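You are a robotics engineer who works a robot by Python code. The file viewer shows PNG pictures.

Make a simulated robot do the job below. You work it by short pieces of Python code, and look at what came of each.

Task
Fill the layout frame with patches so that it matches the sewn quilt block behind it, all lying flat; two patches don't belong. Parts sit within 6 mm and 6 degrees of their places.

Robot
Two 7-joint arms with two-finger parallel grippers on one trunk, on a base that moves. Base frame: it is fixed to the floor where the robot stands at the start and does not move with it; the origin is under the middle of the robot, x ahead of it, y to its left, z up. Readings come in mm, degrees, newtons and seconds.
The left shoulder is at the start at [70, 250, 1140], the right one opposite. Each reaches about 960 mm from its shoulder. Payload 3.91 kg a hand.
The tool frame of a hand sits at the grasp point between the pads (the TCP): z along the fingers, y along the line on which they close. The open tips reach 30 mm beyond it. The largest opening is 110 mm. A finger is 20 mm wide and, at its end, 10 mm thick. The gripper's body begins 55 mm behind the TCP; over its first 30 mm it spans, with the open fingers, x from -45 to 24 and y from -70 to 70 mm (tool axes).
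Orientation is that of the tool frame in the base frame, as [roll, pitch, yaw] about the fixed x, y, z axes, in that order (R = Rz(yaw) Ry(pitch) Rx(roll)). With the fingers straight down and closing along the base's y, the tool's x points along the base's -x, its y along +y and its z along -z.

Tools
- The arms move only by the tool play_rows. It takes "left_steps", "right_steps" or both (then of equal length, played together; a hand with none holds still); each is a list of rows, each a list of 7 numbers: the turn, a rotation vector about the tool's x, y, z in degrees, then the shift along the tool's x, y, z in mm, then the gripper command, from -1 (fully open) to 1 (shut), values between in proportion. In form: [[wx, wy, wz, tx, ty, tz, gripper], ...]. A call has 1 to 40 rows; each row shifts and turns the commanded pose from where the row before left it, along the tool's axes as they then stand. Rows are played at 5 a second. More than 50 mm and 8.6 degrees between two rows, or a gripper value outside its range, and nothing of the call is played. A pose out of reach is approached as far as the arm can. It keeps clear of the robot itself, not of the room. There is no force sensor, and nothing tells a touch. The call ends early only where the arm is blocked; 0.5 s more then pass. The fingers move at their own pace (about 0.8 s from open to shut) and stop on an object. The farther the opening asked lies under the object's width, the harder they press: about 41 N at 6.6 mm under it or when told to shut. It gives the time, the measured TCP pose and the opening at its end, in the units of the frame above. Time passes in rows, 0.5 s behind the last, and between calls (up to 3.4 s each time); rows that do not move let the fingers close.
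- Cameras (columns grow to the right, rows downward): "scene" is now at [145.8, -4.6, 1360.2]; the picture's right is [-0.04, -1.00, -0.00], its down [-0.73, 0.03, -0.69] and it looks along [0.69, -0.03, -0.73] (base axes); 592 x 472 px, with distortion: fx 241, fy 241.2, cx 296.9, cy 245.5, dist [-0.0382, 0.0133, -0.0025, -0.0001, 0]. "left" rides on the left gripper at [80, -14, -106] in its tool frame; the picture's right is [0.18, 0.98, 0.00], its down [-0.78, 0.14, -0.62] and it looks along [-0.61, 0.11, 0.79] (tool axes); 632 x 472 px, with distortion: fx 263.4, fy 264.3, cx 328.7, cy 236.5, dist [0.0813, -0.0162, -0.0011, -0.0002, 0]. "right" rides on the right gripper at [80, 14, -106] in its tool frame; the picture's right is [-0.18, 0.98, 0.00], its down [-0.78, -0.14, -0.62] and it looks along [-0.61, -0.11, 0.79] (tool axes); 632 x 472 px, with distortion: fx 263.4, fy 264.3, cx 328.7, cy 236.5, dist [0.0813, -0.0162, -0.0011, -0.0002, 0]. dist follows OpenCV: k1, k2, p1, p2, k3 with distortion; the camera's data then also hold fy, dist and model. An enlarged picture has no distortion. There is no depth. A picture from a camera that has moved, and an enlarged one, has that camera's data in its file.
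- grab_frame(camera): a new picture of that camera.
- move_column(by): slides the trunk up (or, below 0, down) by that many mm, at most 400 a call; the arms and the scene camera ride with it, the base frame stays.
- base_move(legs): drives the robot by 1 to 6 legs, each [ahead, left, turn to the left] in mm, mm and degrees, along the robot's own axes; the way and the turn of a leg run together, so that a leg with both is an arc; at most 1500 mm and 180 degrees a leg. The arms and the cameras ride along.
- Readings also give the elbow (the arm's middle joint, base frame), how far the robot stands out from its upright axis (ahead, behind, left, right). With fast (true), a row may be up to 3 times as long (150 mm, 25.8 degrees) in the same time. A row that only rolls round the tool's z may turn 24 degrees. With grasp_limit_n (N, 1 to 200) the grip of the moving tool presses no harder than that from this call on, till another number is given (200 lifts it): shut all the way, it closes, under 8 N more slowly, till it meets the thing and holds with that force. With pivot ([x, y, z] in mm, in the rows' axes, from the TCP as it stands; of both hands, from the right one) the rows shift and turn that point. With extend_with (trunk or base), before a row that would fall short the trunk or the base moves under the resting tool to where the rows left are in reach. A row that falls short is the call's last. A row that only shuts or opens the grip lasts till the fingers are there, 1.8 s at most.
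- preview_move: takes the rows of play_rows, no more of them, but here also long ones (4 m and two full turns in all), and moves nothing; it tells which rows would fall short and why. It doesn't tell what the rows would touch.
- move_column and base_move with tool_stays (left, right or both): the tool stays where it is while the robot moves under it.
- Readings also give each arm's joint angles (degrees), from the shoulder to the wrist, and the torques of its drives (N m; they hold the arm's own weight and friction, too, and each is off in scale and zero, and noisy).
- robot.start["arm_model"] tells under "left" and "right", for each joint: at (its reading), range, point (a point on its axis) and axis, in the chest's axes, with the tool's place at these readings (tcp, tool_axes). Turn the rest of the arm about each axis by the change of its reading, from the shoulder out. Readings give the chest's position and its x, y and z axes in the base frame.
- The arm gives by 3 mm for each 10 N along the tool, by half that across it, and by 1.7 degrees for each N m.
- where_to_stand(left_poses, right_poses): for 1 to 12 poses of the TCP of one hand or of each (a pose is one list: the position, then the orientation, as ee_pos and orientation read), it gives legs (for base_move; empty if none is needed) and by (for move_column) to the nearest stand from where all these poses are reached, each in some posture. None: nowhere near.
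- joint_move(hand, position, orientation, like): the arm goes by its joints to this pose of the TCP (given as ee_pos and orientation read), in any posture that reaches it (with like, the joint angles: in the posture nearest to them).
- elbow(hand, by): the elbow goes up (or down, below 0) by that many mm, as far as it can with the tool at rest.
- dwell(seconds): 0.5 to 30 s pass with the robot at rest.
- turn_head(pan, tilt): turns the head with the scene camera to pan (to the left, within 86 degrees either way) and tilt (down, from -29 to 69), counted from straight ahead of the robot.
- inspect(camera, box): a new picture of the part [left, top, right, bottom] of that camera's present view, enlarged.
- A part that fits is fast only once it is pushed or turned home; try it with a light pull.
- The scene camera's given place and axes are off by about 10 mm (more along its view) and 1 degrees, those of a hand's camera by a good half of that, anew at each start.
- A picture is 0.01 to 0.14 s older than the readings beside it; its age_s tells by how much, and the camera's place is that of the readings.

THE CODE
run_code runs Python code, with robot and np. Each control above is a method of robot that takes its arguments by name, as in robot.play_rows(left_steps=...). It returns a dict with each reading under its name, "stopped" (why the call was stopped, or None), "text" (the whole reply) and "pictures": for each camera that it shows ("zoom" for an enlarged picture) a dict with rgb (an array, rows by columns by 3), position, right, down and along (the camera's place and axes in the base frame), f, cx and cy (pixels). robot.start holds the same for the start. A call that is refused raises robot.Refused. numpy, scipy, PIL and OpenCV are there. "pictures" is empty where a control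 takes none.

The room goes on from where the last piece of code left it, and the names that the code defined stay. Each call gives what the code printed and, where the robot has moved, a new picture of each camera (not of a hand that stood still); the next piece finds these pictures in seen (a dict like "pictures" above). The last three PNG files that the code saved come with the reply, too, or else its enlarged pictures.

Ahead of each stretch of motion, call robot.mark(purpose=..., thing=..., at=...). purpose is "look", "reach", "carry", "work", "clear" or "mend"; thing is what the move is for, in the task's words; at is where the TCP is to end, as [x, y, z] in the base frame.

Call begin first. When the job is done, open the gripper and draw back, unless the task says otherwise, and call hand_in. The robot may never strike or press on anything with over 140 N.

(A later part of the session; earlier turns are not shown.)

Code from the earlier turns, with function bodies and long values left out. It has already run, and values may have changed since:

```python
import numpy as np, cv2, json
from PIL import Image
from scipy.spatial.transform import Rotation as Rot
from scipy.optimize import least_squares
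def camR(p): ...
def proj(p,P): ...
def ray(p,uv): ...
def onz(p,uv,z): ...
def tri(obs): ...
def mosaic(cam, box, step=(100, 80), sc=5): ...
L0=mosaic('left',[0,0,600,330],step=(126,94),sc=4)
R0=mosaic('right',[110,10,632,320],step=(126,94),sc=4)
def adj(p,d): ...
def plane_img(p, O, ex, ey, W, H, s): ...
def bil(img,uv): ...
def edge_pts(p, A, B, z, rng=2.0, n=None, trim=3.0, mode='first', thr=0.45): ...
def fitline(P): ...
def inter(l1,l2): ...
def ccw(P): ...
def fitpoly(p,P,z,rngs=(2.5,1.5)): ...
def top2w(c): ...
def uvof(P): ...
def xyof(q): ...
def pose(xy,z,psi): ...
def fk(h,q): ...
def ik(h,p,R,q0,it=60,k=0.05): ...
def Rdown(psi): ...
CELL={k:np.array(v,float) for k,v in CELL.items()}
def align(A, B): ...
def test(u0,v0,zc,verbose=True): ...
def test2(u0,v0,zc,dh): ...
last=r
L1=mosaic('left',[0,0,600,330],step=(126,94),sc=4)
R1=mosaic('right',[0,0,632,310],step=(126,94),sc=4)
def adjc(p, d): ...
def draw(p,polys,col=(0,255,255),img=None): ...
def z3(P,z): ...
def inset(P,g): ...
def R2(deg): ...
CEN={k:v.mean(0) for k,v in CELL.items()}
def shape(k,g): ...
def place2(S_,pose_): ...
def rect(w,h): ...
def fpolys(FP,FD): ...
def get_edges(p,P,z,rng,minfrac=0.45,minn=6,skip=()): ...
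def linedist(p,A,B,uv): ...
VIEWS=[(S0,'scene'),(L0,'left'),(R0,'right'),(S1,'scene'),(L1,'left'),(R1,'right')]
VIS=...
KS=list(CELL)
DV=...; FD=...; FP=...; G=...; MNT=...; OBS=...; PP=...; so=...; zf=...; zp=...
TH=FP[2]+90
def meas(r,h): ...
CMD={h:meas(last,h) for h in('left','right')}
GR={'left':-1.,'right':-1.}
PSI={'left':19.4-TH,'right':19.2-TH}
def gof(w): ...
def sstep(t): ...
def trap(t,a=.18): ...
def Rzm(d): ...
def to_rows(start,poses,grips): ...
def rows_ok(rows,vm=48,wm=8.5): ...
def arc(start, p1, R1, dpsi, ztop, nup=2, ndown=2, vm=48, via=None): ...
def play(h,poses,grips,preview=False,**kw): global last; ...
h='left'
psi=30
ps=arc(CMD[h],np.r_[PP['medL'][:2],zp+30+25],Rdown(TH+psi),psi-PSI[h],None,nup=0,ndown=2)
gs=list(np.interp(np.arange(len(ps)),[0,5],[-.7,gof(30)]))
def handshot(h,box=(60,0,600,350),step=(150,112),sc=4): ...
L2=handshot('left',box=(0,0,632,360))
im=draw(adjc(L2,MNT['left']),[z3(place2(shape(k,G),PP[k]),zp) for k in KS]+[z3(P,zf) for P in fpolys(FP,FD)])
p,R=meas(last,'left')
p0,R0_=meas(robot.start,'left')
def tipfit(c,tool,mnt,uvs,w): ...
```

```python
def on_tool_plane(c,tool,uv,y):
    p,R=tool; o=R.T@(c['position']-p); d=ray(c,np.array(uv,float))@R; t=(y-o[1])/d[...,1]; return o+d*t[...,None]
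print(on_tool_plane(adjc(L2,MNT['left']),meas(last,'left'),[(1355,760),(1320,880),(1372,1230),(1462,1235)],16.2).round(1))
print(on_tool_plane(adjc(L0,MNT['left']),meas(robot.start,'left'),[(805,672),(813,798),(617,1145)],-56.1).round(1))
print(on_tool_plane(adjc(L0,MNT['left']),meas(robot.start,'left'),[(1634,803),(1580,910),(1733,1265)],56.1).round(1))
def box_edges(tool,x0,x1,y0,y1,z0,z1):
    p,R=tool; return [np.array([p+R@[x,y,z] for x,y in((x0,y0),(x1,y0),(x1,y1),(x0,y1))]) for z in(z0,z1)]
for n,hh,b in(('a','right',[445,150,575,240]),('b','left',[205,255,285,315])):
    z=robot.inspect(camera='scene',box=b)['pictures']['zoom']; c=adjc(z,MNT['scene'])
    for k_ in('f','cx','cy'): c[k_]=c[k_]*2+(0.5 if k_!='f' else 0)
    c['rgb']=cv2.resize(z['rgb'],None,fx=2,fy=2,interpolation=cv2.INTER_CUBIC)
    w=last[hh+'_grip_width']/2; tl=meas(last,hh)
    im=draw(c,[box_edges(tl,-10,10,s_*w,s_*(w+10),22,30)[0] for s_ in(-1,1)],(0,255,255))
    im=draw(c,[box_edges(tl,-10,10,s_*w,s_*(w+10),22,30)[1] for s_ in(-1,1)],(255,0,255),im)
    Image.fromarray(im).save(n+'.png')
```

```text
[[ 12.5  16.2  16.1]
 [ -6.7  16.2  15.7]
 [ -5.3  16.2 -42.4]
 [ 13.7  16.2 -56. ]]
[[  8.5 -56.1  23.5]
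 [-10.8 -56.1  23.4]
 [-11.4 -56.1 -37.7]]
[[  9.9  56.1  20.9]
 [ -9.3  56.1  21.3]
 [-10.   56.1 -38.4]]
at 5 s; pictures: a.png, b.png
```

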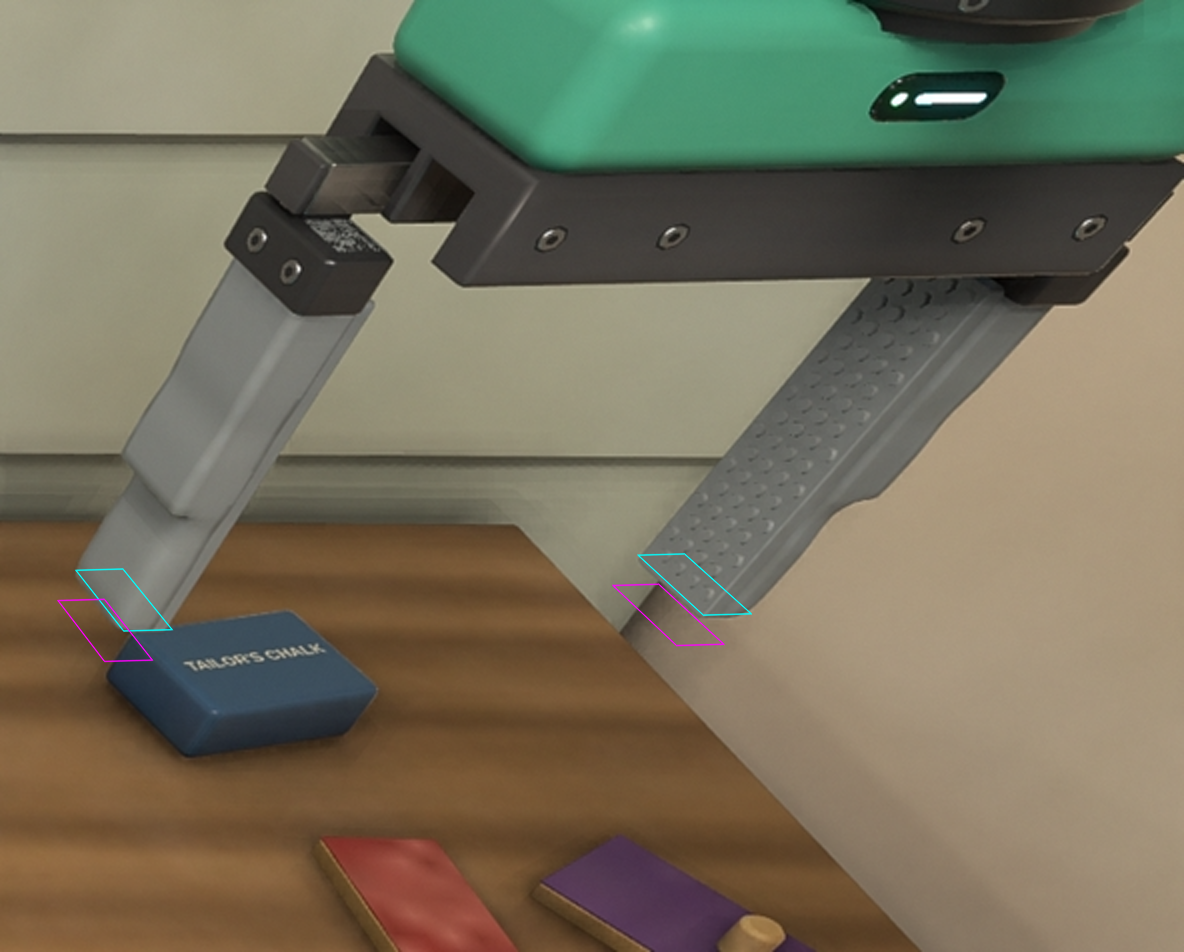

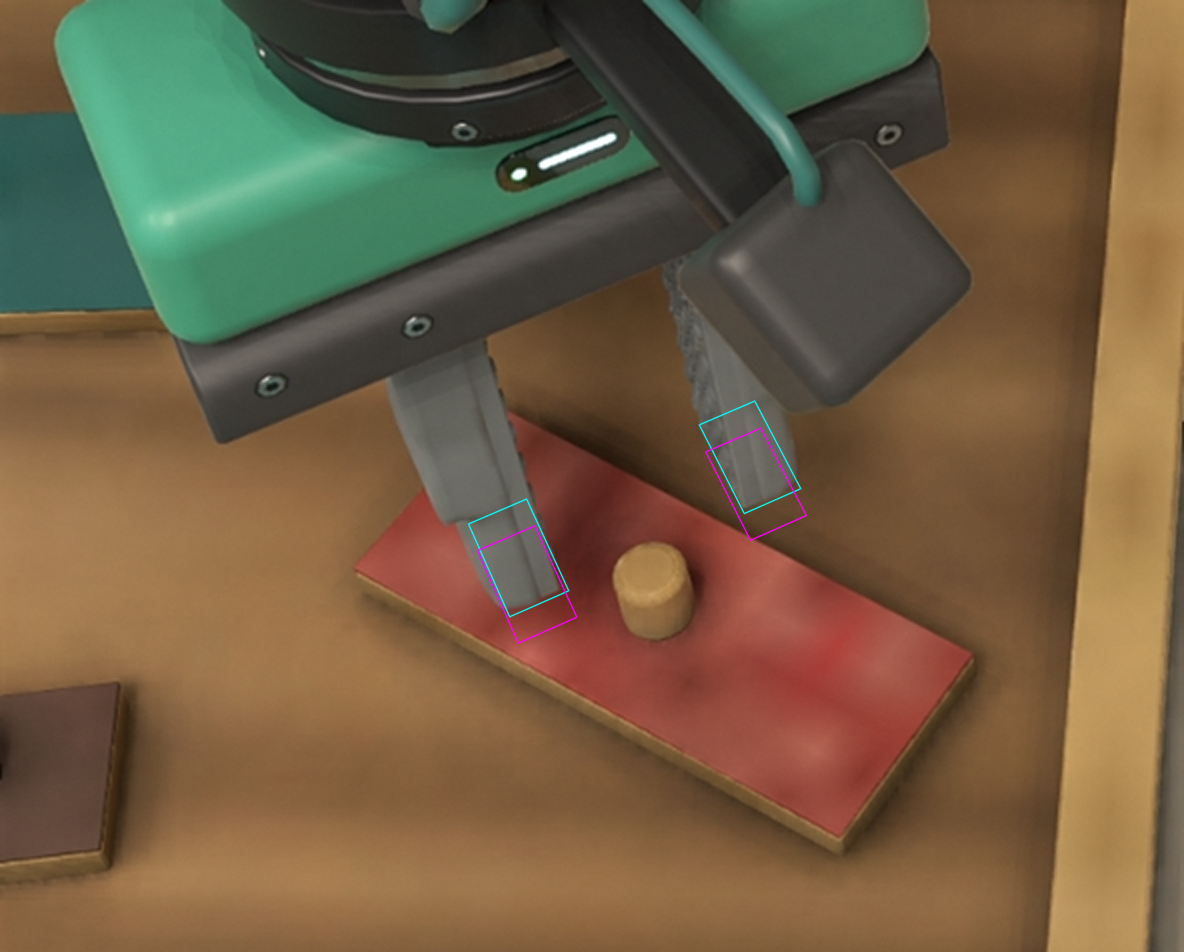

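```python
from scipy.ndimage import gaussian_filter1d as gf
TK=6.0; ZFL=zp-TK+2.0; ZS=zf; EB=0.25; FW=np.array([322.,290.]); RW=15.8
def hull_mask(mask,c,P,grow=5):
    if (((P-c['position'])@camR(c)[2])<3).any():
        return
    uv=np.clip(proj(c,P),-2e4,2e4); hl=cv2.convexHull(np.round(uv).astype(np.int32))
    cv2.fillConvexPoly(mask,hl,1); cv2.polylines(mask,[hl],True,1,2*grow)
def boxpts(x,y,z): return np.array([(a,b,c) for a in x for b in y for c in z],float)
def grip_mask(c,tool,w):
    m=np.zeros(c['rgb'].shape[:2],np.uint8); p,R=tool
    bs=[boxpts((-25,25),(-71,71),(-85,-54))]
    for s_ in(-1,1): bs+=[boxpts((-10.5,10.5),(s_*(w/2-.5),s_*(w/2+11)),(0,23)),boxpts((-12,12),(s_*(w/2-.5),s_*(w/2+17)),(-60,4))]
    for b in bs: hull_mask(m,c,p+b@R.T)
    return m
KN=np.array([(6.5*np.cos(a),6.5*np.sin(a),z) for a in np.linspace(0,2*np.pi,12,endpoint=False) for z in(0,14)])
def find_edge(c,A,B,nrm,rng,mask,step=2.0,trim=2.5,mode='rgb',thr=.4,keep=None):
    L=np.linalg.norm(B-A); t=(B-A)/L; s_=np.linspace(trim,L-trim,max(4,int(L/step)))
    Q=A+s_[:,None]*t
    ok=((Q-c['position'])@camR(c)[2])>30
    if keep is not None: ok&=keep(Q)
    Q=Q[ok]
    if not len(Q): return np.zeros((0,2))
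    o=np.arange(-rng,rng+1e-6,.05); al=np.linspace(-.6,.6,5)
    uv=proj(c,Q[:,None,None]+al[None,:,None,None]*t+o[None,None,:,None]*nrm)
    H,W=c['rgb'].shape[:2]
    ok=(uv[...,0]>3).all((1,2))&(uv[...,0]<W-4).all((1,2))&(uv[...,1]>3).all((1,2))&(uv[...,1]<H-4).all((1,2))
    uv=uv[ok]
    if not len(uv): return np.zeros((0,2))
    ii=np.round(uv[:,2]).astype(int); I=bil(c['_f'],uv).mean(1)
    ok=I.max(-1).min(-1)>1.5
    if mask is not None: ok&=~mask[ii[...,1],ii[...,0]].any(1)
    out=[]
    for u_,I_ in zip(uv[ok],I[ok]):
        px=np.linalg.norm(u_[2,-1]-u_[2,0])/(2*rng); sg=max(1,.6/px/.05)
        if mode=='chroma':
            J=gf(I_,sg,axis=0,mode='nearest'); J=(J[:,0]-J[:,2])/(J.sum(1)+20)*400; g=np.maximum(np.gradient(J),0)*20/px
        else: g=np.linalg.norm(gf(I_,sg,axis=0,order=1,mode='nearest'),axis=-1)*20/px
        m=g.max()
        if m<2.5: continue
        pk=np.nonzero((g[2:-2]>=g[1:-3])&(g[2:-2]>g[3:-1])&(g[2:-2]>max(thr*m,2.0)))[0]
        if len(pk): out.append(u_[2,pk[0]+2])
    return np.array(out).reshape(-1,2)
def poly_edges(P,up=np.array([0,0,1.])):
    for i in range(len(P)):
        A,B=P[i],P[(i+1)%len(P)]; n=np.cross(B-A,up); yield i,A,B,n/np.linalg.norm(n)
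def frame_model(fp,fw,zfl,zs,eb,rw):
    return dict(fb=z3(place2(rect(*fw),fp),zfl),fi=z3(place2(rect(*(fw+2*eb)),fp),zs),fo=z3(place2(rect(*(fw+2*rw-2*eb)),fp),zs))
def frame_obs(c,FM,rng,mask,free=None,step=3.0):
    out=[]; cp=c['position']
    for i,A,B,n in poly_edges(FM['fb']):
        facing=(cp-A)@n/ (cp[2]-A[2])   # <0: the inner wall shows
        if facing<-.03: out.append(('fb',i,find_edge(c,A,B,n,rng,mask,step,mode='chroma',thr=.6,keep=free)))
        elif facing>.03:
            A2,B2=FM['fi'][i],FM['fi'][(i+1)%4]; out.append(('fi',i,find_edge(c,A2,B2,-n,rng,mask,step,thr=.6)))
        A2,B2=FM['fo'][i],FM['fo'][(i+1)%4]
        if (cp-A2)@n/(cp[2]-A[2])<-.03: out.append(('fo',i,find_edge(c,A2,B2,n,rng,mask,step,thr=.6)))
    return [o for o in out if len(o[2])>=4]
def edge_res(c,P,i,uv):
    Rm=camR(c); a=(P[i]-c['position'])@Rm.T; b=(P[(i+1)%len(P)]-c['position'])@Rm.T
    n=np.cross(a,b); n=n/np.hypot(n[0],n[1])
    return (uv[:,0]-c['cx'])*n[0]+(uv[:,1]-c['cy'])*n[1]+c['f']*n[2]
def rob(e): return np.sign(e)*np.sqrt(np.log1p(e*e))
def reduce_obs(uv,tol=1.2,minfrac=.5):
    if len(uv)<4: return None
    best=None; rs=np.random.RandomState(1)
    for _ in range(60):
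        i,j=rs.choice(len(uv),2,replace=False); d=uv[j]-uv[i]; d=d/(np.linalg.norm(d)+1e-9)
        e=np.abs((uv-uv[i])@[d[1],-d[0]]); sc=np.minimum(e,tol).sum()
        if best is None or sc<best[0]: best=(sc,e<tol)
    Q=uv[best[1]]
    if len(Q)<4 or len(Q)<minfrac*len(uv): return None
    c=Q.mean(0); d=np.linalg.svd(Q-c)[2][0]; s_=(Q-c)@d
    return c+np.outer([np.percentile(s_,10),np.percentile(s_,90)],d),len(Q)
L2['w']=30.4
for m_,hh,rr in((L0,'left',robot.start),(R0,'right',robot.start)): m_['tool']=meas(rr,hh); m_['w']=110.3
for m_,hh,pp,oo in((L1,'left',[748.3,202.8,1163.7],[180,0,-160.6]),(R1,'right',[768.5,-338.6,1112.0],[-180,0,-160.8])):
    m_['tool']=(np.array(pp),Rot.from_euler('xyz',oo,degrees=True).as_matrix()); m_['w']=110.3
VIEWS.append((L2,'left')); VIS.append(['medL','green','brownL','smallL']); DV=np.vstack([DV,np.zeros(6)])
def global_fit(rngs):
  global MNT,DV,zp,ZS,G,FP,FW,ZFL,RW,PP,OBS,so
  nv=len(VIEWS)
  for rng in rngs:
    OBS=[]
    for vi,(c,m) in enumerate(VIEWS):
        p=adjc(c,MNT[m]+DV[vi]); mask=grip_mask(adjc(c,MNT[m]),c['tool'],c['w']) if m!='scene' else None
        ob=frame_obs(p,frame_model(FP,FW,ZFL,ZS,EB,RW),rng,mask,free=c.get('free')) if c.get('frame',True) else []
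        for k in VIS[vi]:
            ob+=[(k,i,find_edge(p,A,B,n,rng,mask)) for i,A,B,n in poly_edges(z3(place2(shape(k,G),PP[k]),zp))]
        for k,i,uv in ob:
            q=reduce_obs(uv,tol=.8 if vi<6 else 1.2)
            if q: OBS.append((vi,k,i,*q))
    def unpack(x):
        y=x[18+6*nv:]
        return dict(zip(('scene','left','right'),x[:18].reshape(3,6))),x[18:18+6*nv].reshape(nv,6),y[0],y[1],y[2],y[3:6],y[6:8],y[8],y[9],dict(zip(KS,y[10:].reshape(-1,3)))
    def res(x):
        M,D,zp_,zs_,g,fp,fw,zfl,rw,pp=unpack(x)
        cs=[adjc(c,M[m]+D[i]) for i,(c,m) in enumerate(VIEWS)]
        Ps={k:z3(place2(shape(k,g),pp[k]),zp_) for k in KS}; Ps.update(frame_model(fp,fw,zfl,zs_,EB,rw))
        r=[M['scene']/[6,6,9,.7,.7,.7],M['left']/[3,3,4,.4,.4,.4],M['right']/[3,3,4,.4,.4,.4],(D/[.5,.5,.5,.12,.12,.12]).ravel()]
        N={}
        for vi,k,i,uv,n in OBS:
            c=cs[vi]
            if (vi,k) not in N:
                a=(Ps[k]-c['position'])@np.array([c['right'],c['down'],c['along']]).T; nn=np.cross(a,np.roll(a,-1,0)); N[vi,k]=nn/np.hypot(nn[:,0],nn[:,1])[:,None]
            nn=N[vi,k][i]; r.append(((uv[:,0]-c['cx'])*nn[0]+(uv[:,1]-c['cy'])*nn[1]+c['f']*nn[2])/.7)
        return np.r_[np.concatenate(r[:4]),rob(np.concatenate(r[4:]))*1.4]
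    x0=np.r_[MNT['scene'],MNT['left'],MNT['right'],DV.ravel(),zp,ZS,G,FP,FW,ZFL,RW,np.ravel([PP[k] for k in KS])]
    so=least_squares(res,x0,max_nfev=20)
    MNT,DV,zp,ZS,G,FP,FW,ZFL,RW,PP=unpack(so.x)
    print(rng,len(OBS),np.sqrt(np.mean(so.fun**2)).round(2),'zp %.2f sil %.2f floor %.2f G %.3f rw %.2f'%(zp,ZS-zp,ZFL-zp,G,RW),FP.round(2),FW.round(2))
  print({k:v.round(2) for k,v in MNT.items()}); print(DV.round(2))
global_fit((2.5,1.5))
```

```text
2.5 281 0.51 zp 834.85 sil 3.66 floor -2.17 G 0.405 rw 15.92 [ 667.71 -131.96  -73.91] [321.44 289.67]
1.5 283 0.53 zp 834.62 sil 3.68 floor -2.12 G 0.386 rw 15.93 [ 667.92 -132.11  -73.89] [321.56 289.84]
{'scene': array([-7.69, -6.43, -0.06, -0.42, -0.25,  0.13]), 'left': array([-0.9 ,  1.52,  5.67,  0.33, -0.03,  0.22]), 'right': array([ 0.28,  0.37, -0.7 , -0.11, -0.38,  0.16])}
[[-0.02 -0.05 -0.01 -0.01 -0.01  0.  ]
 [-0.28 -0.28  0.65 -0.03  0.04 -0.06]
 [-0.19  0.16 -0.17  0.04  0.03  0.  ]
 [-0.03  0.01  0.01 -0.01 -0.    0.  ]
 [ 0.32  0.53 -0.81  0.01  0.05  0.01]
 [ 0.2  -0.15  0.15 -0.05 -0.06  0.01]
 [-0.06 -0.21  0.25  0.05 -0.09  0.07]]
at 5 s; pictures: none, as the robot has not moved
```

```python
def side_view(c,A,B,H=24,s=20,L=40):
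    t=(B-A)/np.linalg.norm(B-A); O=(A+B)/2-t*L/2+[0,0,16]
    im=cv2.convertScaleAbs(plane_img(c,O,t,np.array([0,0,-1.]),L,H,s),alpha=1.6)
    for z in range(-8,16): cv2.line(im,(0,(16-z)*s),(40 if z%5==0 else 15,(16-z)*s),(0,255,255),1)
    return im
ims=[]
for vi,k in((6,'brownL'),(6,'green'),(3,'blueB'),(5,'blueR')):
    c=adjc(VIEWS[vi][0],MNT[VIEWS[vi][1]]+DV[vi]); P=z3(place2(shape(k,G),PP[k]),zp)
    i,A,B,n=max(poly_edges(P),key=lambda e:(c['position']-e[1])@e[3]); ims.append(side_view(c,A,B))
for vi,k in((3,'strip'),(6,'brownL')):
    c=adjc(VIEWS[vi][0],MNT[VIEWS[vi][1]]+DV[vi]); K_=np.r_[PP[k][:2],zp]; d=K_-c['position']; t=np.cross(d,[0,0,1]); t/=np.linalg.norm(t)
    ims.append(side_view(c,K_-t+[0,0,4],K_+t+[0,0,4])); print(k,'elev',np.degrees(np.arctan2(-d[2],np.hypot(*d[:2]))))
Image.fromarray(np.vstack([np.hstack(ims[0:2]),np.hstack(ims[2:4]),np.hstack(ims[4:6])])).save('a.png')
```

```text
strip elev 41.85603685945117
brownL elev 44.01667258808249
at 5 s; pictures: a.png
```

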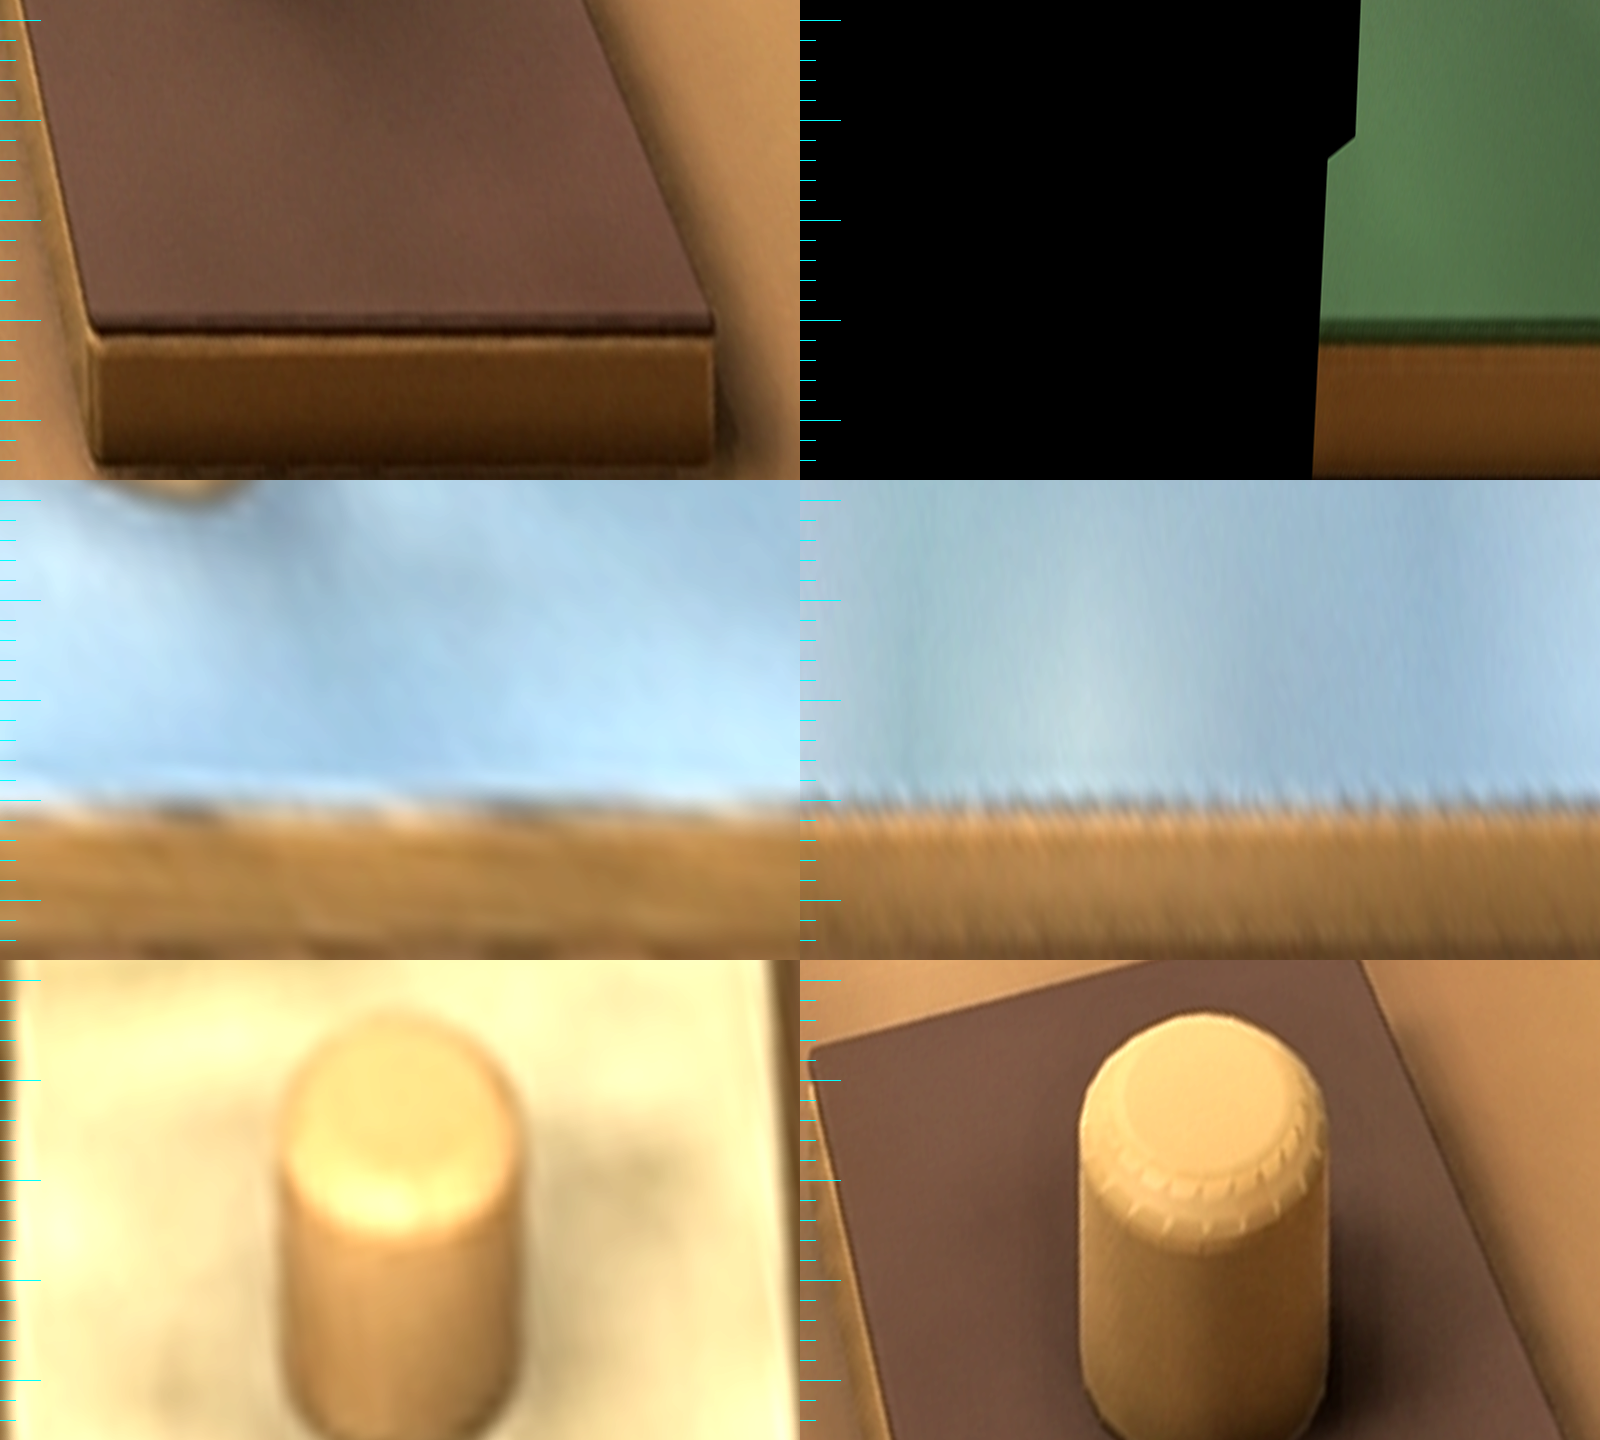

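```python
TK=7.2; FAB=0.9; ZG=25.0
def T4(p,R): T=np.eye(4); T[:3,:3]=R; T[:3,3]=p; return T
def Tc(c): return T4(c['position'],camR(c).T)
def T2(pose_,z): return T4([pose_[0],pose_[1],z],Rzm(pose_[2]))
def app(T,P): return P@T[:3,:3].T+T[:3,3]
def dT(x): return T4(x[:3],Rot.from_rotvec(np.radians(x[3:6])).as_matrix())
def vecT(T): return np.r_[T[:3,3],np.degrees(Rot.from_matrix(T[:3,:3]).as_rotvec())]
inv=np.linalg.inv
def avgT(Ts): return T4(np.mean([T[:3,3] for T in Ts],0),Rot.from_matrix([T[:3,:3] for T in Ts]).mean().as_matrix())
NOM={'left':avgT([inv(T4(*m['tool']))@Tc(m) for m in(L0,L1,L2)]),'right':avgT([inv(T4(*m['tool']))@Tc(m) for m in(R0,R1)])}
def CinT(h): return NOM[h]@dT(MNT[h])
def withT(c,T):
    q=dict(c); q['position']=T[:3,3].copy(); q['right'],q['down'],q['along']=T[:3,:3].T; return q
def lin(h,T1,n,ease=True):
    T0=T4(*CMD[h]); d=vecT(inv(T0)@T1); s_=sstep(np.arange(1,n+1)/n) if ease else np.arange(1,n+1)/n
    return [((T0@dT(d*a))[:3,3],(T0@dT(d*a))[:3,:3]) for a in s_]
def handshot(h,box=(0,0,632,350),step=(150,112),sc=4):
    m=mosaic(h,list(box),step=step,sc=sc); m['_f']=m['rgb'].astype(np.float32); m['tool']=meas(last,h); m['cmd']=CMD[h]; m['w']=last[h+'_grip_width']; m['h']=h; return m
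Tt=Tc(adjc(L2,MNT['left']+DV[6]))@inv(CinT('left'))
print('patch in tool',vecT(inv(Tt)@T2(PP['medL'],zp))[:3].round(2),'tool seen - read',(Tt[:3,3]-L2['tool'][0]).round(2))
goal=T4(np.r_[PP['medL'][:2],zp+ZG],Rdown(TH+30))
T1=T4(*CMD['left'])@inv(Tt)@goal; print(vecT(inv(Tt)@goal).round(2))
ps=lin('left',T1,4); ps.append(ps[-1]); ps.append(ps[-1])
robot.mark(purpose='reach',thing='red patch left of the door',at=T1[:3,3].tolist())
r=play('left',ps,[gof(26)]*5+[1.],grasp_limit_n=15)
L3=handshot('left')
c=withT(L3,Tc(L3)@dT(MNT['left']))
Image.fromarray(draw(c,[z3(place2(shape(k,G),PP[k]),zp) for k in('medL','brownL')])).save('a.png')
```

```text
patch in tool [-1.3  -0.59 56.06] tool seen - read [-0.63  0.59  0.18]
[-1.29 -0.44 31.06  0.34 -0.04 -0.12]
left 6 rows t 7.8 pos [609.3 110.3 858.8] err [-0.4  -0.19  0.23] [ 0.07  0.27 -0.15] w 11.1 q [85.8, 36.9, -99.2, 117.5, -98.6, 81.0, -71.6] elbow [419.0, 426.3, 1108.3] chest [200.0, -155.4, 1136.6]
at 8 s; pictures: scene, left
```

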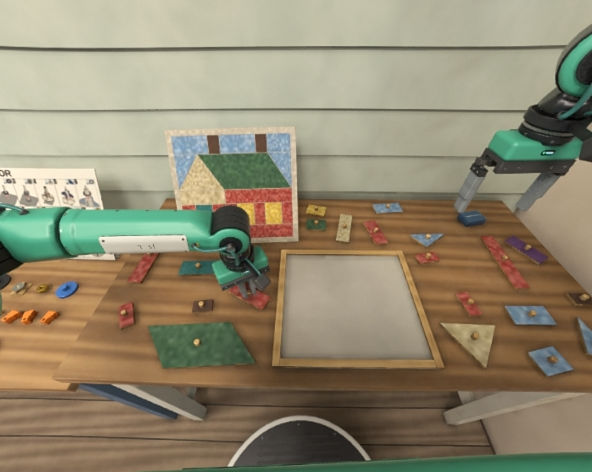

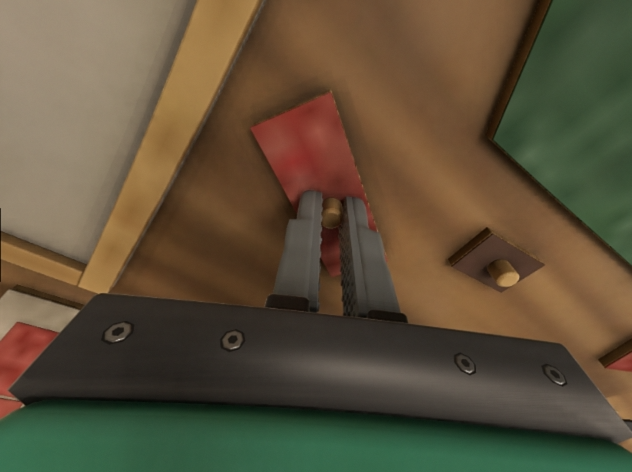

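View /workdir/runs/start0/a.png

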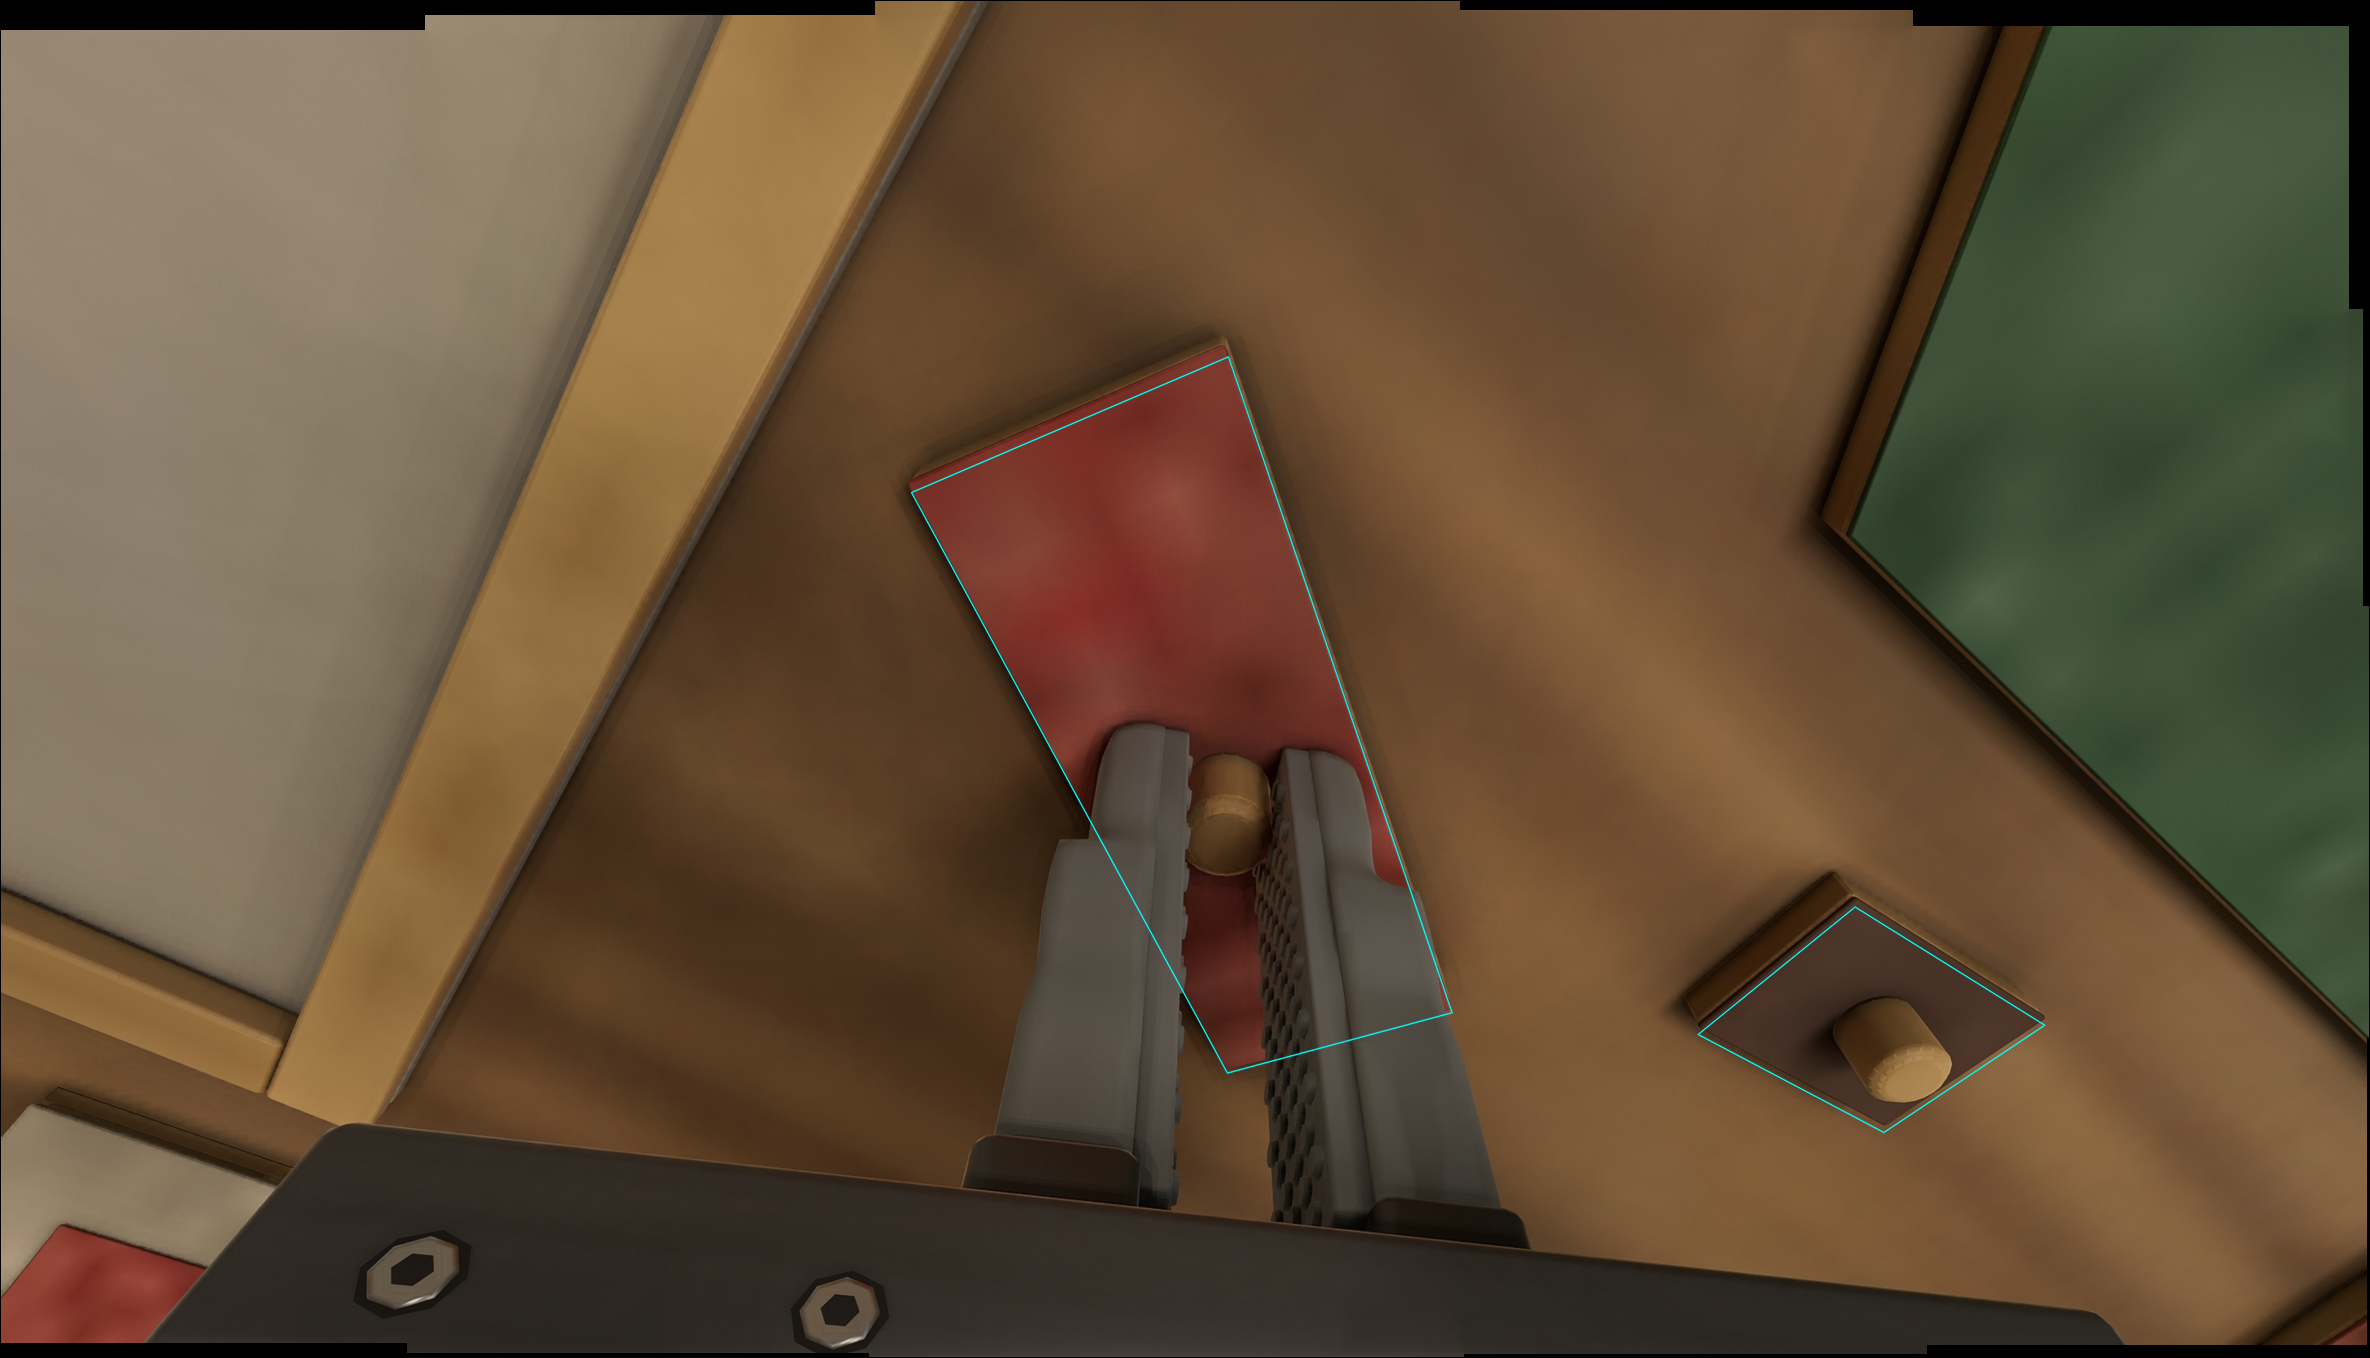

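```python
PLACED={}; LOOSE=set(KS); HELD={}; INH={}
def ztop_in(): return ZFL+TK
def sh3(k,z=0): return z3(shape(k,G),z)
def inside(P,Q): return np.array([cv2.pointPolygonTest(P[:,:2].astype(np.float32),(float(q[0]),float(q[1])),False)>=0 for q in Q])
def patch_obs(c,k,T,rng,mask,others=(),step=1.5):
    out=[]; up=T[:3,2]; top=app(T,sh3(k)); low=app(T,sh3(k,-FAB))
    for i,A,B,n in poly_edges(top,up):
        fc=(c['position']-A)@n/((c['position']-A)@up)
        if fc>.03:
            keep=(lambda Q,n=n: ~np.any([inside(P,Q+2.5*n) for P in others],0)) if len(others) else None
            out.append((k,'low',i,find_edge(c,low[i],low[(i+1)%len(low)],n,rng,mask,step,trim=2,mode='chroma2',keep=keep,thr=.55)))
        else: out.append((k,'top',i,find_edge(c,A,B,n,rng,mask,step,trim=2,thr=.45)))
    return out
def find_edge(c,A,B,nrm,rng,mask,step=2.0,trim=2.5,mode='rgb',thr=.4,keep=None):
    L=np.linalg.norm(B-A); t=(B-A)/L; s_=np.linspace(trim,L-trim,max(4,int(L/step)))
    Q=A+s_[:,None]*t; E=np.zeros((0,2))
    Q=Q[((Q-c['position'])@camR(c)[2])>30]
    if len(Q) and keep is not None: Q=Q[keep(Q)]
    if not len(Q): return E
    o=np.arange(-rng,rng+1e-6,.05); al=np.linspace(-.6,.6,5)
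    uv=proj(c,Q[:,None,None]+al[None,:,None,None]*t+o[None,None,:,None]*nrm)
    H,W=c['rgb'].shape[:2]
    uv=uv[(uv[...,0]>3).all((1,2))&(uv[...,0]<W-4).all((1,2))&(uv[...,1]>3).all((1,2))&(uv[...,1]<H-4).all((1,2))]
    if not len(uv): return E
    ii=np.round(uv[:,2]).astype(int); I=bil(c['_f'],uv).mean(1)
    ok=I.max(-1).min(-1)>1.5
    if mask is not None: ok&=~mask[ii[...,1],ii[...,0]].any(1)
    out=[]
    for u_,I_ in zip(uv[ok],I[ok]):
        px=np.linalg.norm(u_[2,-1]-u_[2,0])/(2*rng); sg=max(1,.6/px/.05)
        if mode=='chroma':
            J=gf(I_,sg,axis=0,mode='nearest'); J=(J[:,0]-J[:,2])/(J.sum(1)+20)*400; g=np.maximum(np.gradient(J),0)*20/px
        elif mode=='chroma2':
            J=gf(I_,sg,axis=0,mode='nearest'); J=J/(J.sum(1,keepdims=True)+6)*400; g=np.linalg.norm(np.gradient(J,axis=0),axis=1)*20/px
        else: g=np.linalg.norm(gf(I_,sg,axis=0,order=1,mode='nearest'),axis=-1)*20/px
        m=g.max()
        if m<2.5: continue
        pk=np.nonzero((g[2:-2]>=g[1:-3])&(g[2:-2]>g[3:-1])&(g[2:-2]>max(thr*m,2.0)))[0]
        if len(pk): out.append(u_[2,pk[0]+2])
    return np.array(out).reshape(-1,2)
def prism(k,T): return app(T,np.vstack([sh3(k),sh3(k,-TK)]))
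def locate(m,held=None,inh=None,sig_inh=(.4,.4,.3,.3,.3,.5),on=None,rngs=(3,1.6,1.0),d0=None,sig_pl=.25,verbose=True):
    h=m['h']; Ci=CinT(h); Tt0=T4(*m['tool'])
    cm=withT(m,Tt0@Ci); gm=grip_mask(cm,m['tool'],m['w'])
    st={k:(PP[k],zp,.7) for k in LOOSE if k!=held}; st.update({k:(v,ztop_in(),sig_pl) for k,v in PLACED.items() if k!=held})
    H,W=m['rgb'].shape[:2]
    st={k:v for k,v in st.items() if np.linalg.norm(v[0][:2]-Tt0[:2,3])<300}
    ks=list(st); x=np.zeros(12+3*len(ks)); FM=frame_model(FP,FW,ZFL,ZS,EB,RW)
    if d0 is not None: x[:6]=d0
    def poses(x):
        Tt=Tt0@dT(x[:6]); Ts={k:T2(st[k][0]+x[12+3*j:15+3*j],st[k][1]) for j,k in enumerate(ks)}
        if held: Ts[held]=Tt@inh@dT(x[6:12])
        return Tt,Ts
    for rng in rngs:
        Tt,Ts=poses(x); c=withT(m,Tt@Ci)
        m1=gm.copy()
        if held: hull_mask(m1,c,app(Ts[held],KN),3)
        m2=m1.copy()
        if held: hull_mask(m2,c,prism(held,Ts[held]),4)
        for k in ks: hull_mask(m2,c,app(Ts[k],KN),3)
        m3=m2.copy()
        for k in ks:
            if k in PLACED: hull_mask(m3,c,prism(k,Ts[k]),3)
        ob=[('F',k,i,uv) for k,i,uv in frame_obs(c,FM,rng,m2) if k!='fb']+[('F',k,i,uv) for k,i,uv in frame_obs(c,FM,rng,m3) if k=='fb']
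        for k in ks:
            oth=[app(Ts[j],sh3(j)) for j in ks if j!=k and j in PLACED] if k in PLACED else ()
            ob+=patch_obs(c,k,Ts[k],rng,m2,oth)
        if held: ob+=patch_obs(c,held,Ts[held],rng,m1,step=.8)
        O=[]
        for k,lv,i,uv in ob:
            q=reduce_obs(uv)
            if q: O.append((k,lv,i,q[0],q[1]))
        def eres(x):
            Tt,Ts=poses(x); Ti=inv(Tt@Ci); r=[]
            for k,lv,i,uv,n in O:
                a=app(Ti,FM[lv]) if k=='F' else app(Ti@Ts[k],sh3(k,-FAB if lv=='low' else 0))
                nn=np.cross(a[i],a[(i+1)%len(a)]); nn/=np.hypot(nn[0],nn[1])
                r.append((uv[:,0]-m['cx'])*nn[0]+(uv[:,1]-m['cy'])*nn[1]+m['f']*nn[2])
            return np.array(r).reshape(-1,2),Ts
        wt=np.array([min(1,np.sqrt(o[4]/14)) for o in O])[:,None]
        def res(x):
            e,Ts=eres(x); r=[x[:6]/[1.2,1.2,1.,.25,.25,.3],x[6:12]/np.array(sig_inh)]
            r+=[x[12+3*j:15+3*j]/st[k][2] for j,k in enumerate(ks)]
            if on is not None: r.append([(Ts[held][2,3]-on)/.1,Ts[held][0,2]/.001,Ts[held][1,2]/.001])
            r.append((rob(e/(1.0*rng))*1.4*rng*wt).ravel()); return np.concatenate(r)
        s_=least_squares(res,x,max_nfev=30); x=s_.x
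    Tt,Ts=poses(x); e,_=eres(x); sd=np.sqrt(np.diag(np.linalg.inv(s_.jac.T@s_.jac)))
    if verbose:
        print(' tool seen-read',x[:6].round(2),'sd',sd[:6].round(2),'edges',len(O),'rms px',np.sqrt(np.mean(e**2)).round(2),'bad',[(o[0],o[1],o[2],ee.round(1).tolist()) for o,ee in zip(O,e) if np.abs(ee).max()>2.2])
        if held: print(' held',held,'d',x[6:12].round(2),'sd',sd[6:12].round(2),'in tool',(inv(Tt)@Ts[held])[:3,3].round(2),'edges',[(o[2],o[4]) for o in O if o[0]==held])
    return dict(Tt=Tt,Ts=Ts,x=x,O=O,e=e,c=withT(m,Tt@Ci),inh=(inv(Tt)@Ts[held]) if held else None,ks=ks,sd=sd)
def show(res,name='a.png',extra=(),crop=None,scale=.6):
    c=res['c']; im=cv2.convertScaleAbs(c['rgb'],alpha=1.35)
    def seg(P,col):
        for i in range(len(P)):
            Q=np.linspace(P[i],P[(i+1)%len(P)],30); Q=Q[((Q-c['position'])@camR(c)[2])>30]
            if len(Q)>1: cv2.polylines(im,[np.round(proj(c,Q)*16).astype(np.int32)],False,col,1,cv2.LINE_AA,4)
    for k,T in res['Ts'].items(): seg(app(T,sh3(k)),(0,255,255))
    FM=frame_model(FP,FW,ZFL,ZS,EB,RW); seg(FM['fi'],(0,0,255))
    for P in extra: seg(P,(255,255,255))
    for o in res['O']:
        for u_ in o[3]: cv2.circle(im,tuple(int(round(v)) for v in u_),4,(255,0,255),1,cv2.LINE_AA)
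    if crop: im=im[crop[1]:crop[3],crop[0]:crop[2]]
    Image.fromarray(cv2.resize(im,None,fx=scale,fy=scale,interpolation=cv2.INTER_AREA)).save(name)
def grasp_fit(m,k):
    inh=inv(T4(*m['tool']))@T2(PP[k],zp); inh[1,3]=0
    return locate(m,k,inh,sig_inh=(2,1.5,1.5,1,1,2),on=zp)
g=grasp_fit(L3,'medL'); show(g)
```

```text
tool seen-read [-0.14 -0.19  0.16 -0.15 -0.17 -0.15] sd [0.36 0.26 0.21 0.08 0.14 0.07] edges 11 rms px 0.58 bad []
 held medL d [ 0.52 -0.01  0.2  -0.23 -0.05 -0.08] sd [0.09 0.07 0.22 0.14 0.11 0.12] in tool [ 0.79 -0.45 23.98] edges [(0, 49), (1, 55), (3, 64)]
at 8 s; pictures: a.png
```

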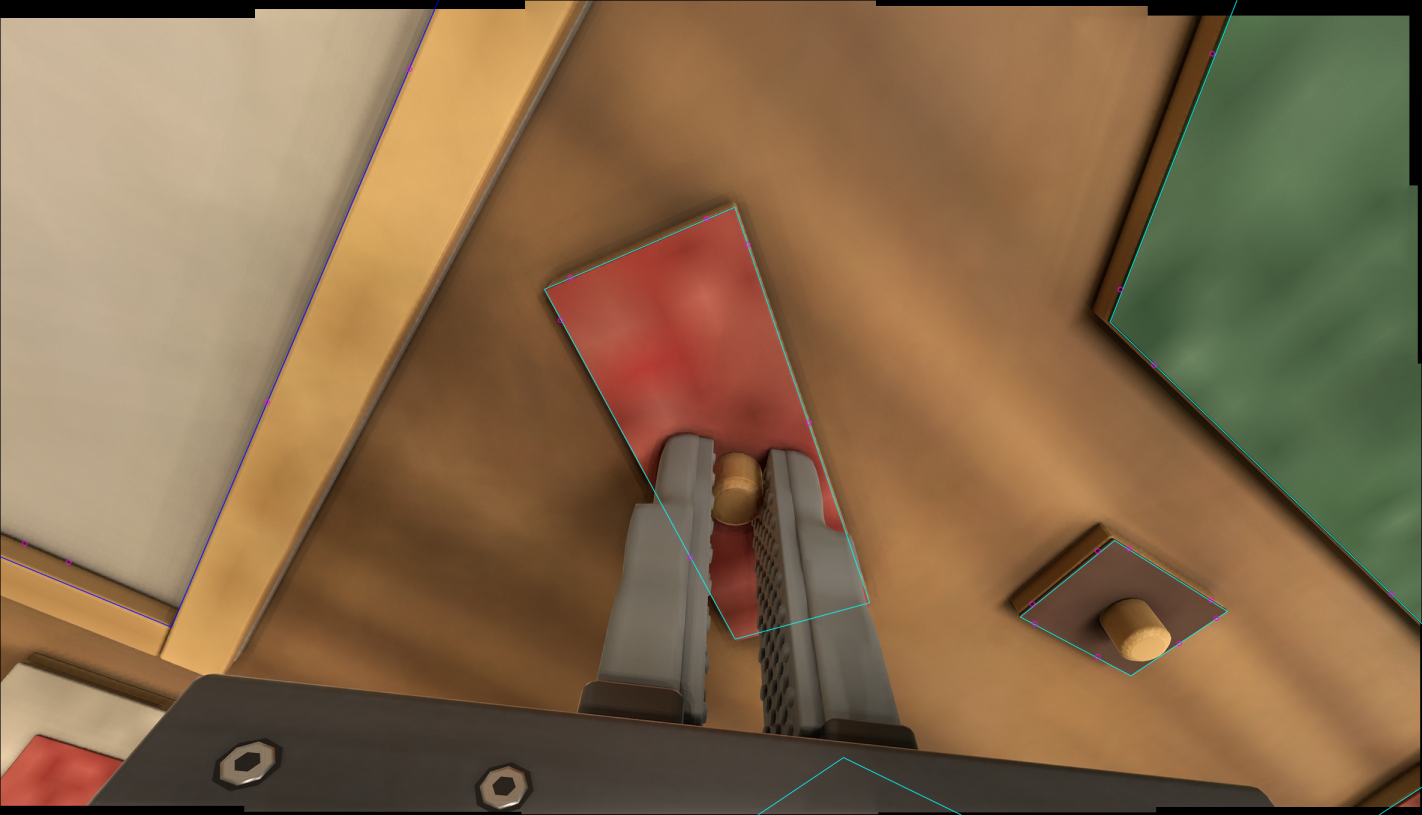

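```python
def f2w(q): return np.r_[place2(np.array([q[:2]],float),FP)[0],q[2]+FP[2]]
def w2f(q): return np.r_[R2(-FP[2])@(q[:2]-FP[:2]),(q[2]-FP[2]+180)%360-180]
def NOMP(k): return np.r_[CEN[k]-[160,144],0.]
def sep(P,Q):
    best=-1e9
    for A,B in((P,Q),(Q,P)):
        d=np.roll(A,-1,0)-A; n=np.c_[d[:,1],-d[:,0]]; n/=np.linalg.norm(n,axis=1,keepdims=True)
        best=max(best,((B[None]-A[:,None])*n[:,None]).sum(-1).min(1).max())
    return best
def gaps(k,q,placed=None,lim=8):
    placed=PLACED if placed is None else placed
    P=place2(shape(k,G),q); o={'W':P[:,0].min()+FW[0]/2,'E':FW[0]/2-P[:,0].max(),'S':P[:,1].min()+FW[1]/2,'N':FW[1]/2-P[:,1].max()}
    for j,v in placed.items():
        if j!=k: o[j]=sep(P,place2(shape(j,G),w2f(v)))
    return {a:round(float(b),2) for a,b in o.items() if b<lim}
def plan_place(k,ang=0,gap=.35,want=1.5,pref=None):
    n=NOMP(k); n[2]=ang
    if pref is None:
        pref=np.array([-.7-.004*CEN[k][0],-.7-.005*CEN[k][1]])
        if CELL[k][:,0].max()>319: pref[0]=-.6
        if CELL[k][:,1].max()>287: pref[1]=-.8
    gr=[np.array([a,b]) for a in np.arange(-3.5,3.51,.1) for b in np.arange(-3.5,3.51,.1)]
    P0=place2(shape(k,G),n); Qs=[place2(shape(j,G),w2f(v)) for j,v in PLACED.items() if j!=k]; Qs=[Q for Q in Qs if sep(P0,Q)<10]
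    gr=np.array(gr)
    cl=np.min([P0[:,0].min()+gr[:,0]+FW[0]/2,FW[0]/2-P0[:,0].max()-gr[:,0],P0[:,1].min()+gr[:,1]+FW[1]/2,FW[1]/2-P0[:,1].max()-gr[:,1]],0)
    for Q in Qs:
        ss=[]
        for A,B,sg in((P0,Q,-1),(Q,P0,1)):
            d=np.roll(A,-1,0)-A; nn=np.c_[d[:,1],-d[:,0]]; nn/=np.linalg.norm(nn,axis=1,keepdims=True)
            ss.append(((B[None]-A[:,None])*nn[:,None]).sum(-1).min(1)[None]+sg*gr@nn.T)
        cl=np.minimum(cl,np.hstack(ss).max(1))
    fin=gr[np.argmin(np.linalg.norm(gr-pref,axis=1)+20*np.maximum(0,gap-cl))]
    j=np.argmin(np.linalg.norm(gr-fin,axis=1)*.2-np.minimum(cl,want)); ap=gr[j]
    return n+np.r_[fin,0],n+np.r_[ap,0],cl[j]
def carry(h,k,inh,turn,thing,ztop=905,via=None):
    cur=T4(*CMD[h])@inh; a0=np.degrees(np.arctan2(cur[1,0],cur[0,0]))-FP[2]
    ang=round((a0+turn)/180)*180.; dpsi=ang-a0; assert abs(dpsi-turn)<5,(dpsi,turn)
    ang=ang%360; fin,ap,cl=plan_place(k,ang)
    T1=T2(f2w(ap),ztop_in()+TK+3)@inv(inh)
    ps=arc(CMD[h],T1[:3,3],T1[:3,:3],dpsi,ztop,via=via); ps.append(ps[-1])
    r=robot.preview_move(**{h+'_steps':to_rows(CMD[h],ps,[1]*len(ps))})
    assert 'every row is in reach' in r['text'],r['text']
    robot.mark(purpose='carry',thing=thing,at=(T2(f2w(fin),ztop_in())@inv(inh))[:3,3].tolist())
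    play(h,ps,[1.]*len(ps)); PSI[h]+=dpsi; LOOSE.discard(k)
    HELD[h]=dict(k=k,inh=inh,ang=ang,thing=thing)
def report(h,res):
    k=HELD[h]['k']; T=res['Ts'][k]; q=w2f(np.r_[T[:2,3],np.degrees(np.arctan2(T[1,0],T[0,0]))]); n=NOMP(k); n[2]=HELD[h]['ang']
    d=q-n; d[2]=(d[2]+180)%360-180
    zc=app(T,sh3(k))[:,2]-ztop_in()
    print(' ',k,'off nominal',d.round(2),'height',round(T[2,3]-ztop_in(),2),'corners',zc.round(1),'gaps',gaps(k,q))
    return q
def look(h,name='a.png',update=True,**kw):
    m=handshot(h); H_=HELD[h]; res=locate(m,H_['k'],H_['inh'],**kw); H_['inh']=res['inh']; H_['res']=res; H_['m']=m
    mv={}
    for j,k in enumerate(res['ks']):
        if k in PLACED:
            d=res['x'][12+3*j:15+3*j]
            if np.abs(d).max()>.15: mv[k]=d.round(2).tolist()
            if update: PLACED[k]=PLACED[k]+d
    if mv: print('  placed ones seen off by',mv)
    H_['q']=report(h,res); show(res,name); return res
carry('left','medL',g['inh'],-61.4,'red patch left of the door')
res=look('left')
```

```text
left 15 rows t 11.0 pos [540.4 -25.5 874.6] err [-1.44 -2.26  0.72] [ 0.16  0.03 -0.09] w 11.1 q [88.1, 19.6, -100.4, 125.8, -98.2, 82.3, -107.4] elbow [503.3, 339.5, 1119.4] chest [198.7, -155.9, 1136.1]
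 tool seen-read [-0.44 -0.03 -0.44 -0.05  0.   -0.03] sd [0.18 0.14 0.71 0.2  0.24 0.05] edges 7 rms px 0.25 bad []
 held medL d [-0.   -0.03  0.25  0.   -0.13 -0.  ] sd [0.08 0.07 0.24 0.25 0.28 0.1 ] in tool [ 0.82 -0.47 23.73] edges [(0, 49), (1, 40), (3, 64)]
  medL off nominal [ 2.34 -1.48 -0.06] height 11.61 corners [11.6 11.6 11.6 11.7] gaps {'W': 3.46, 'S': -0.19}
at 11 s; pictures: scene, left, a.png
```

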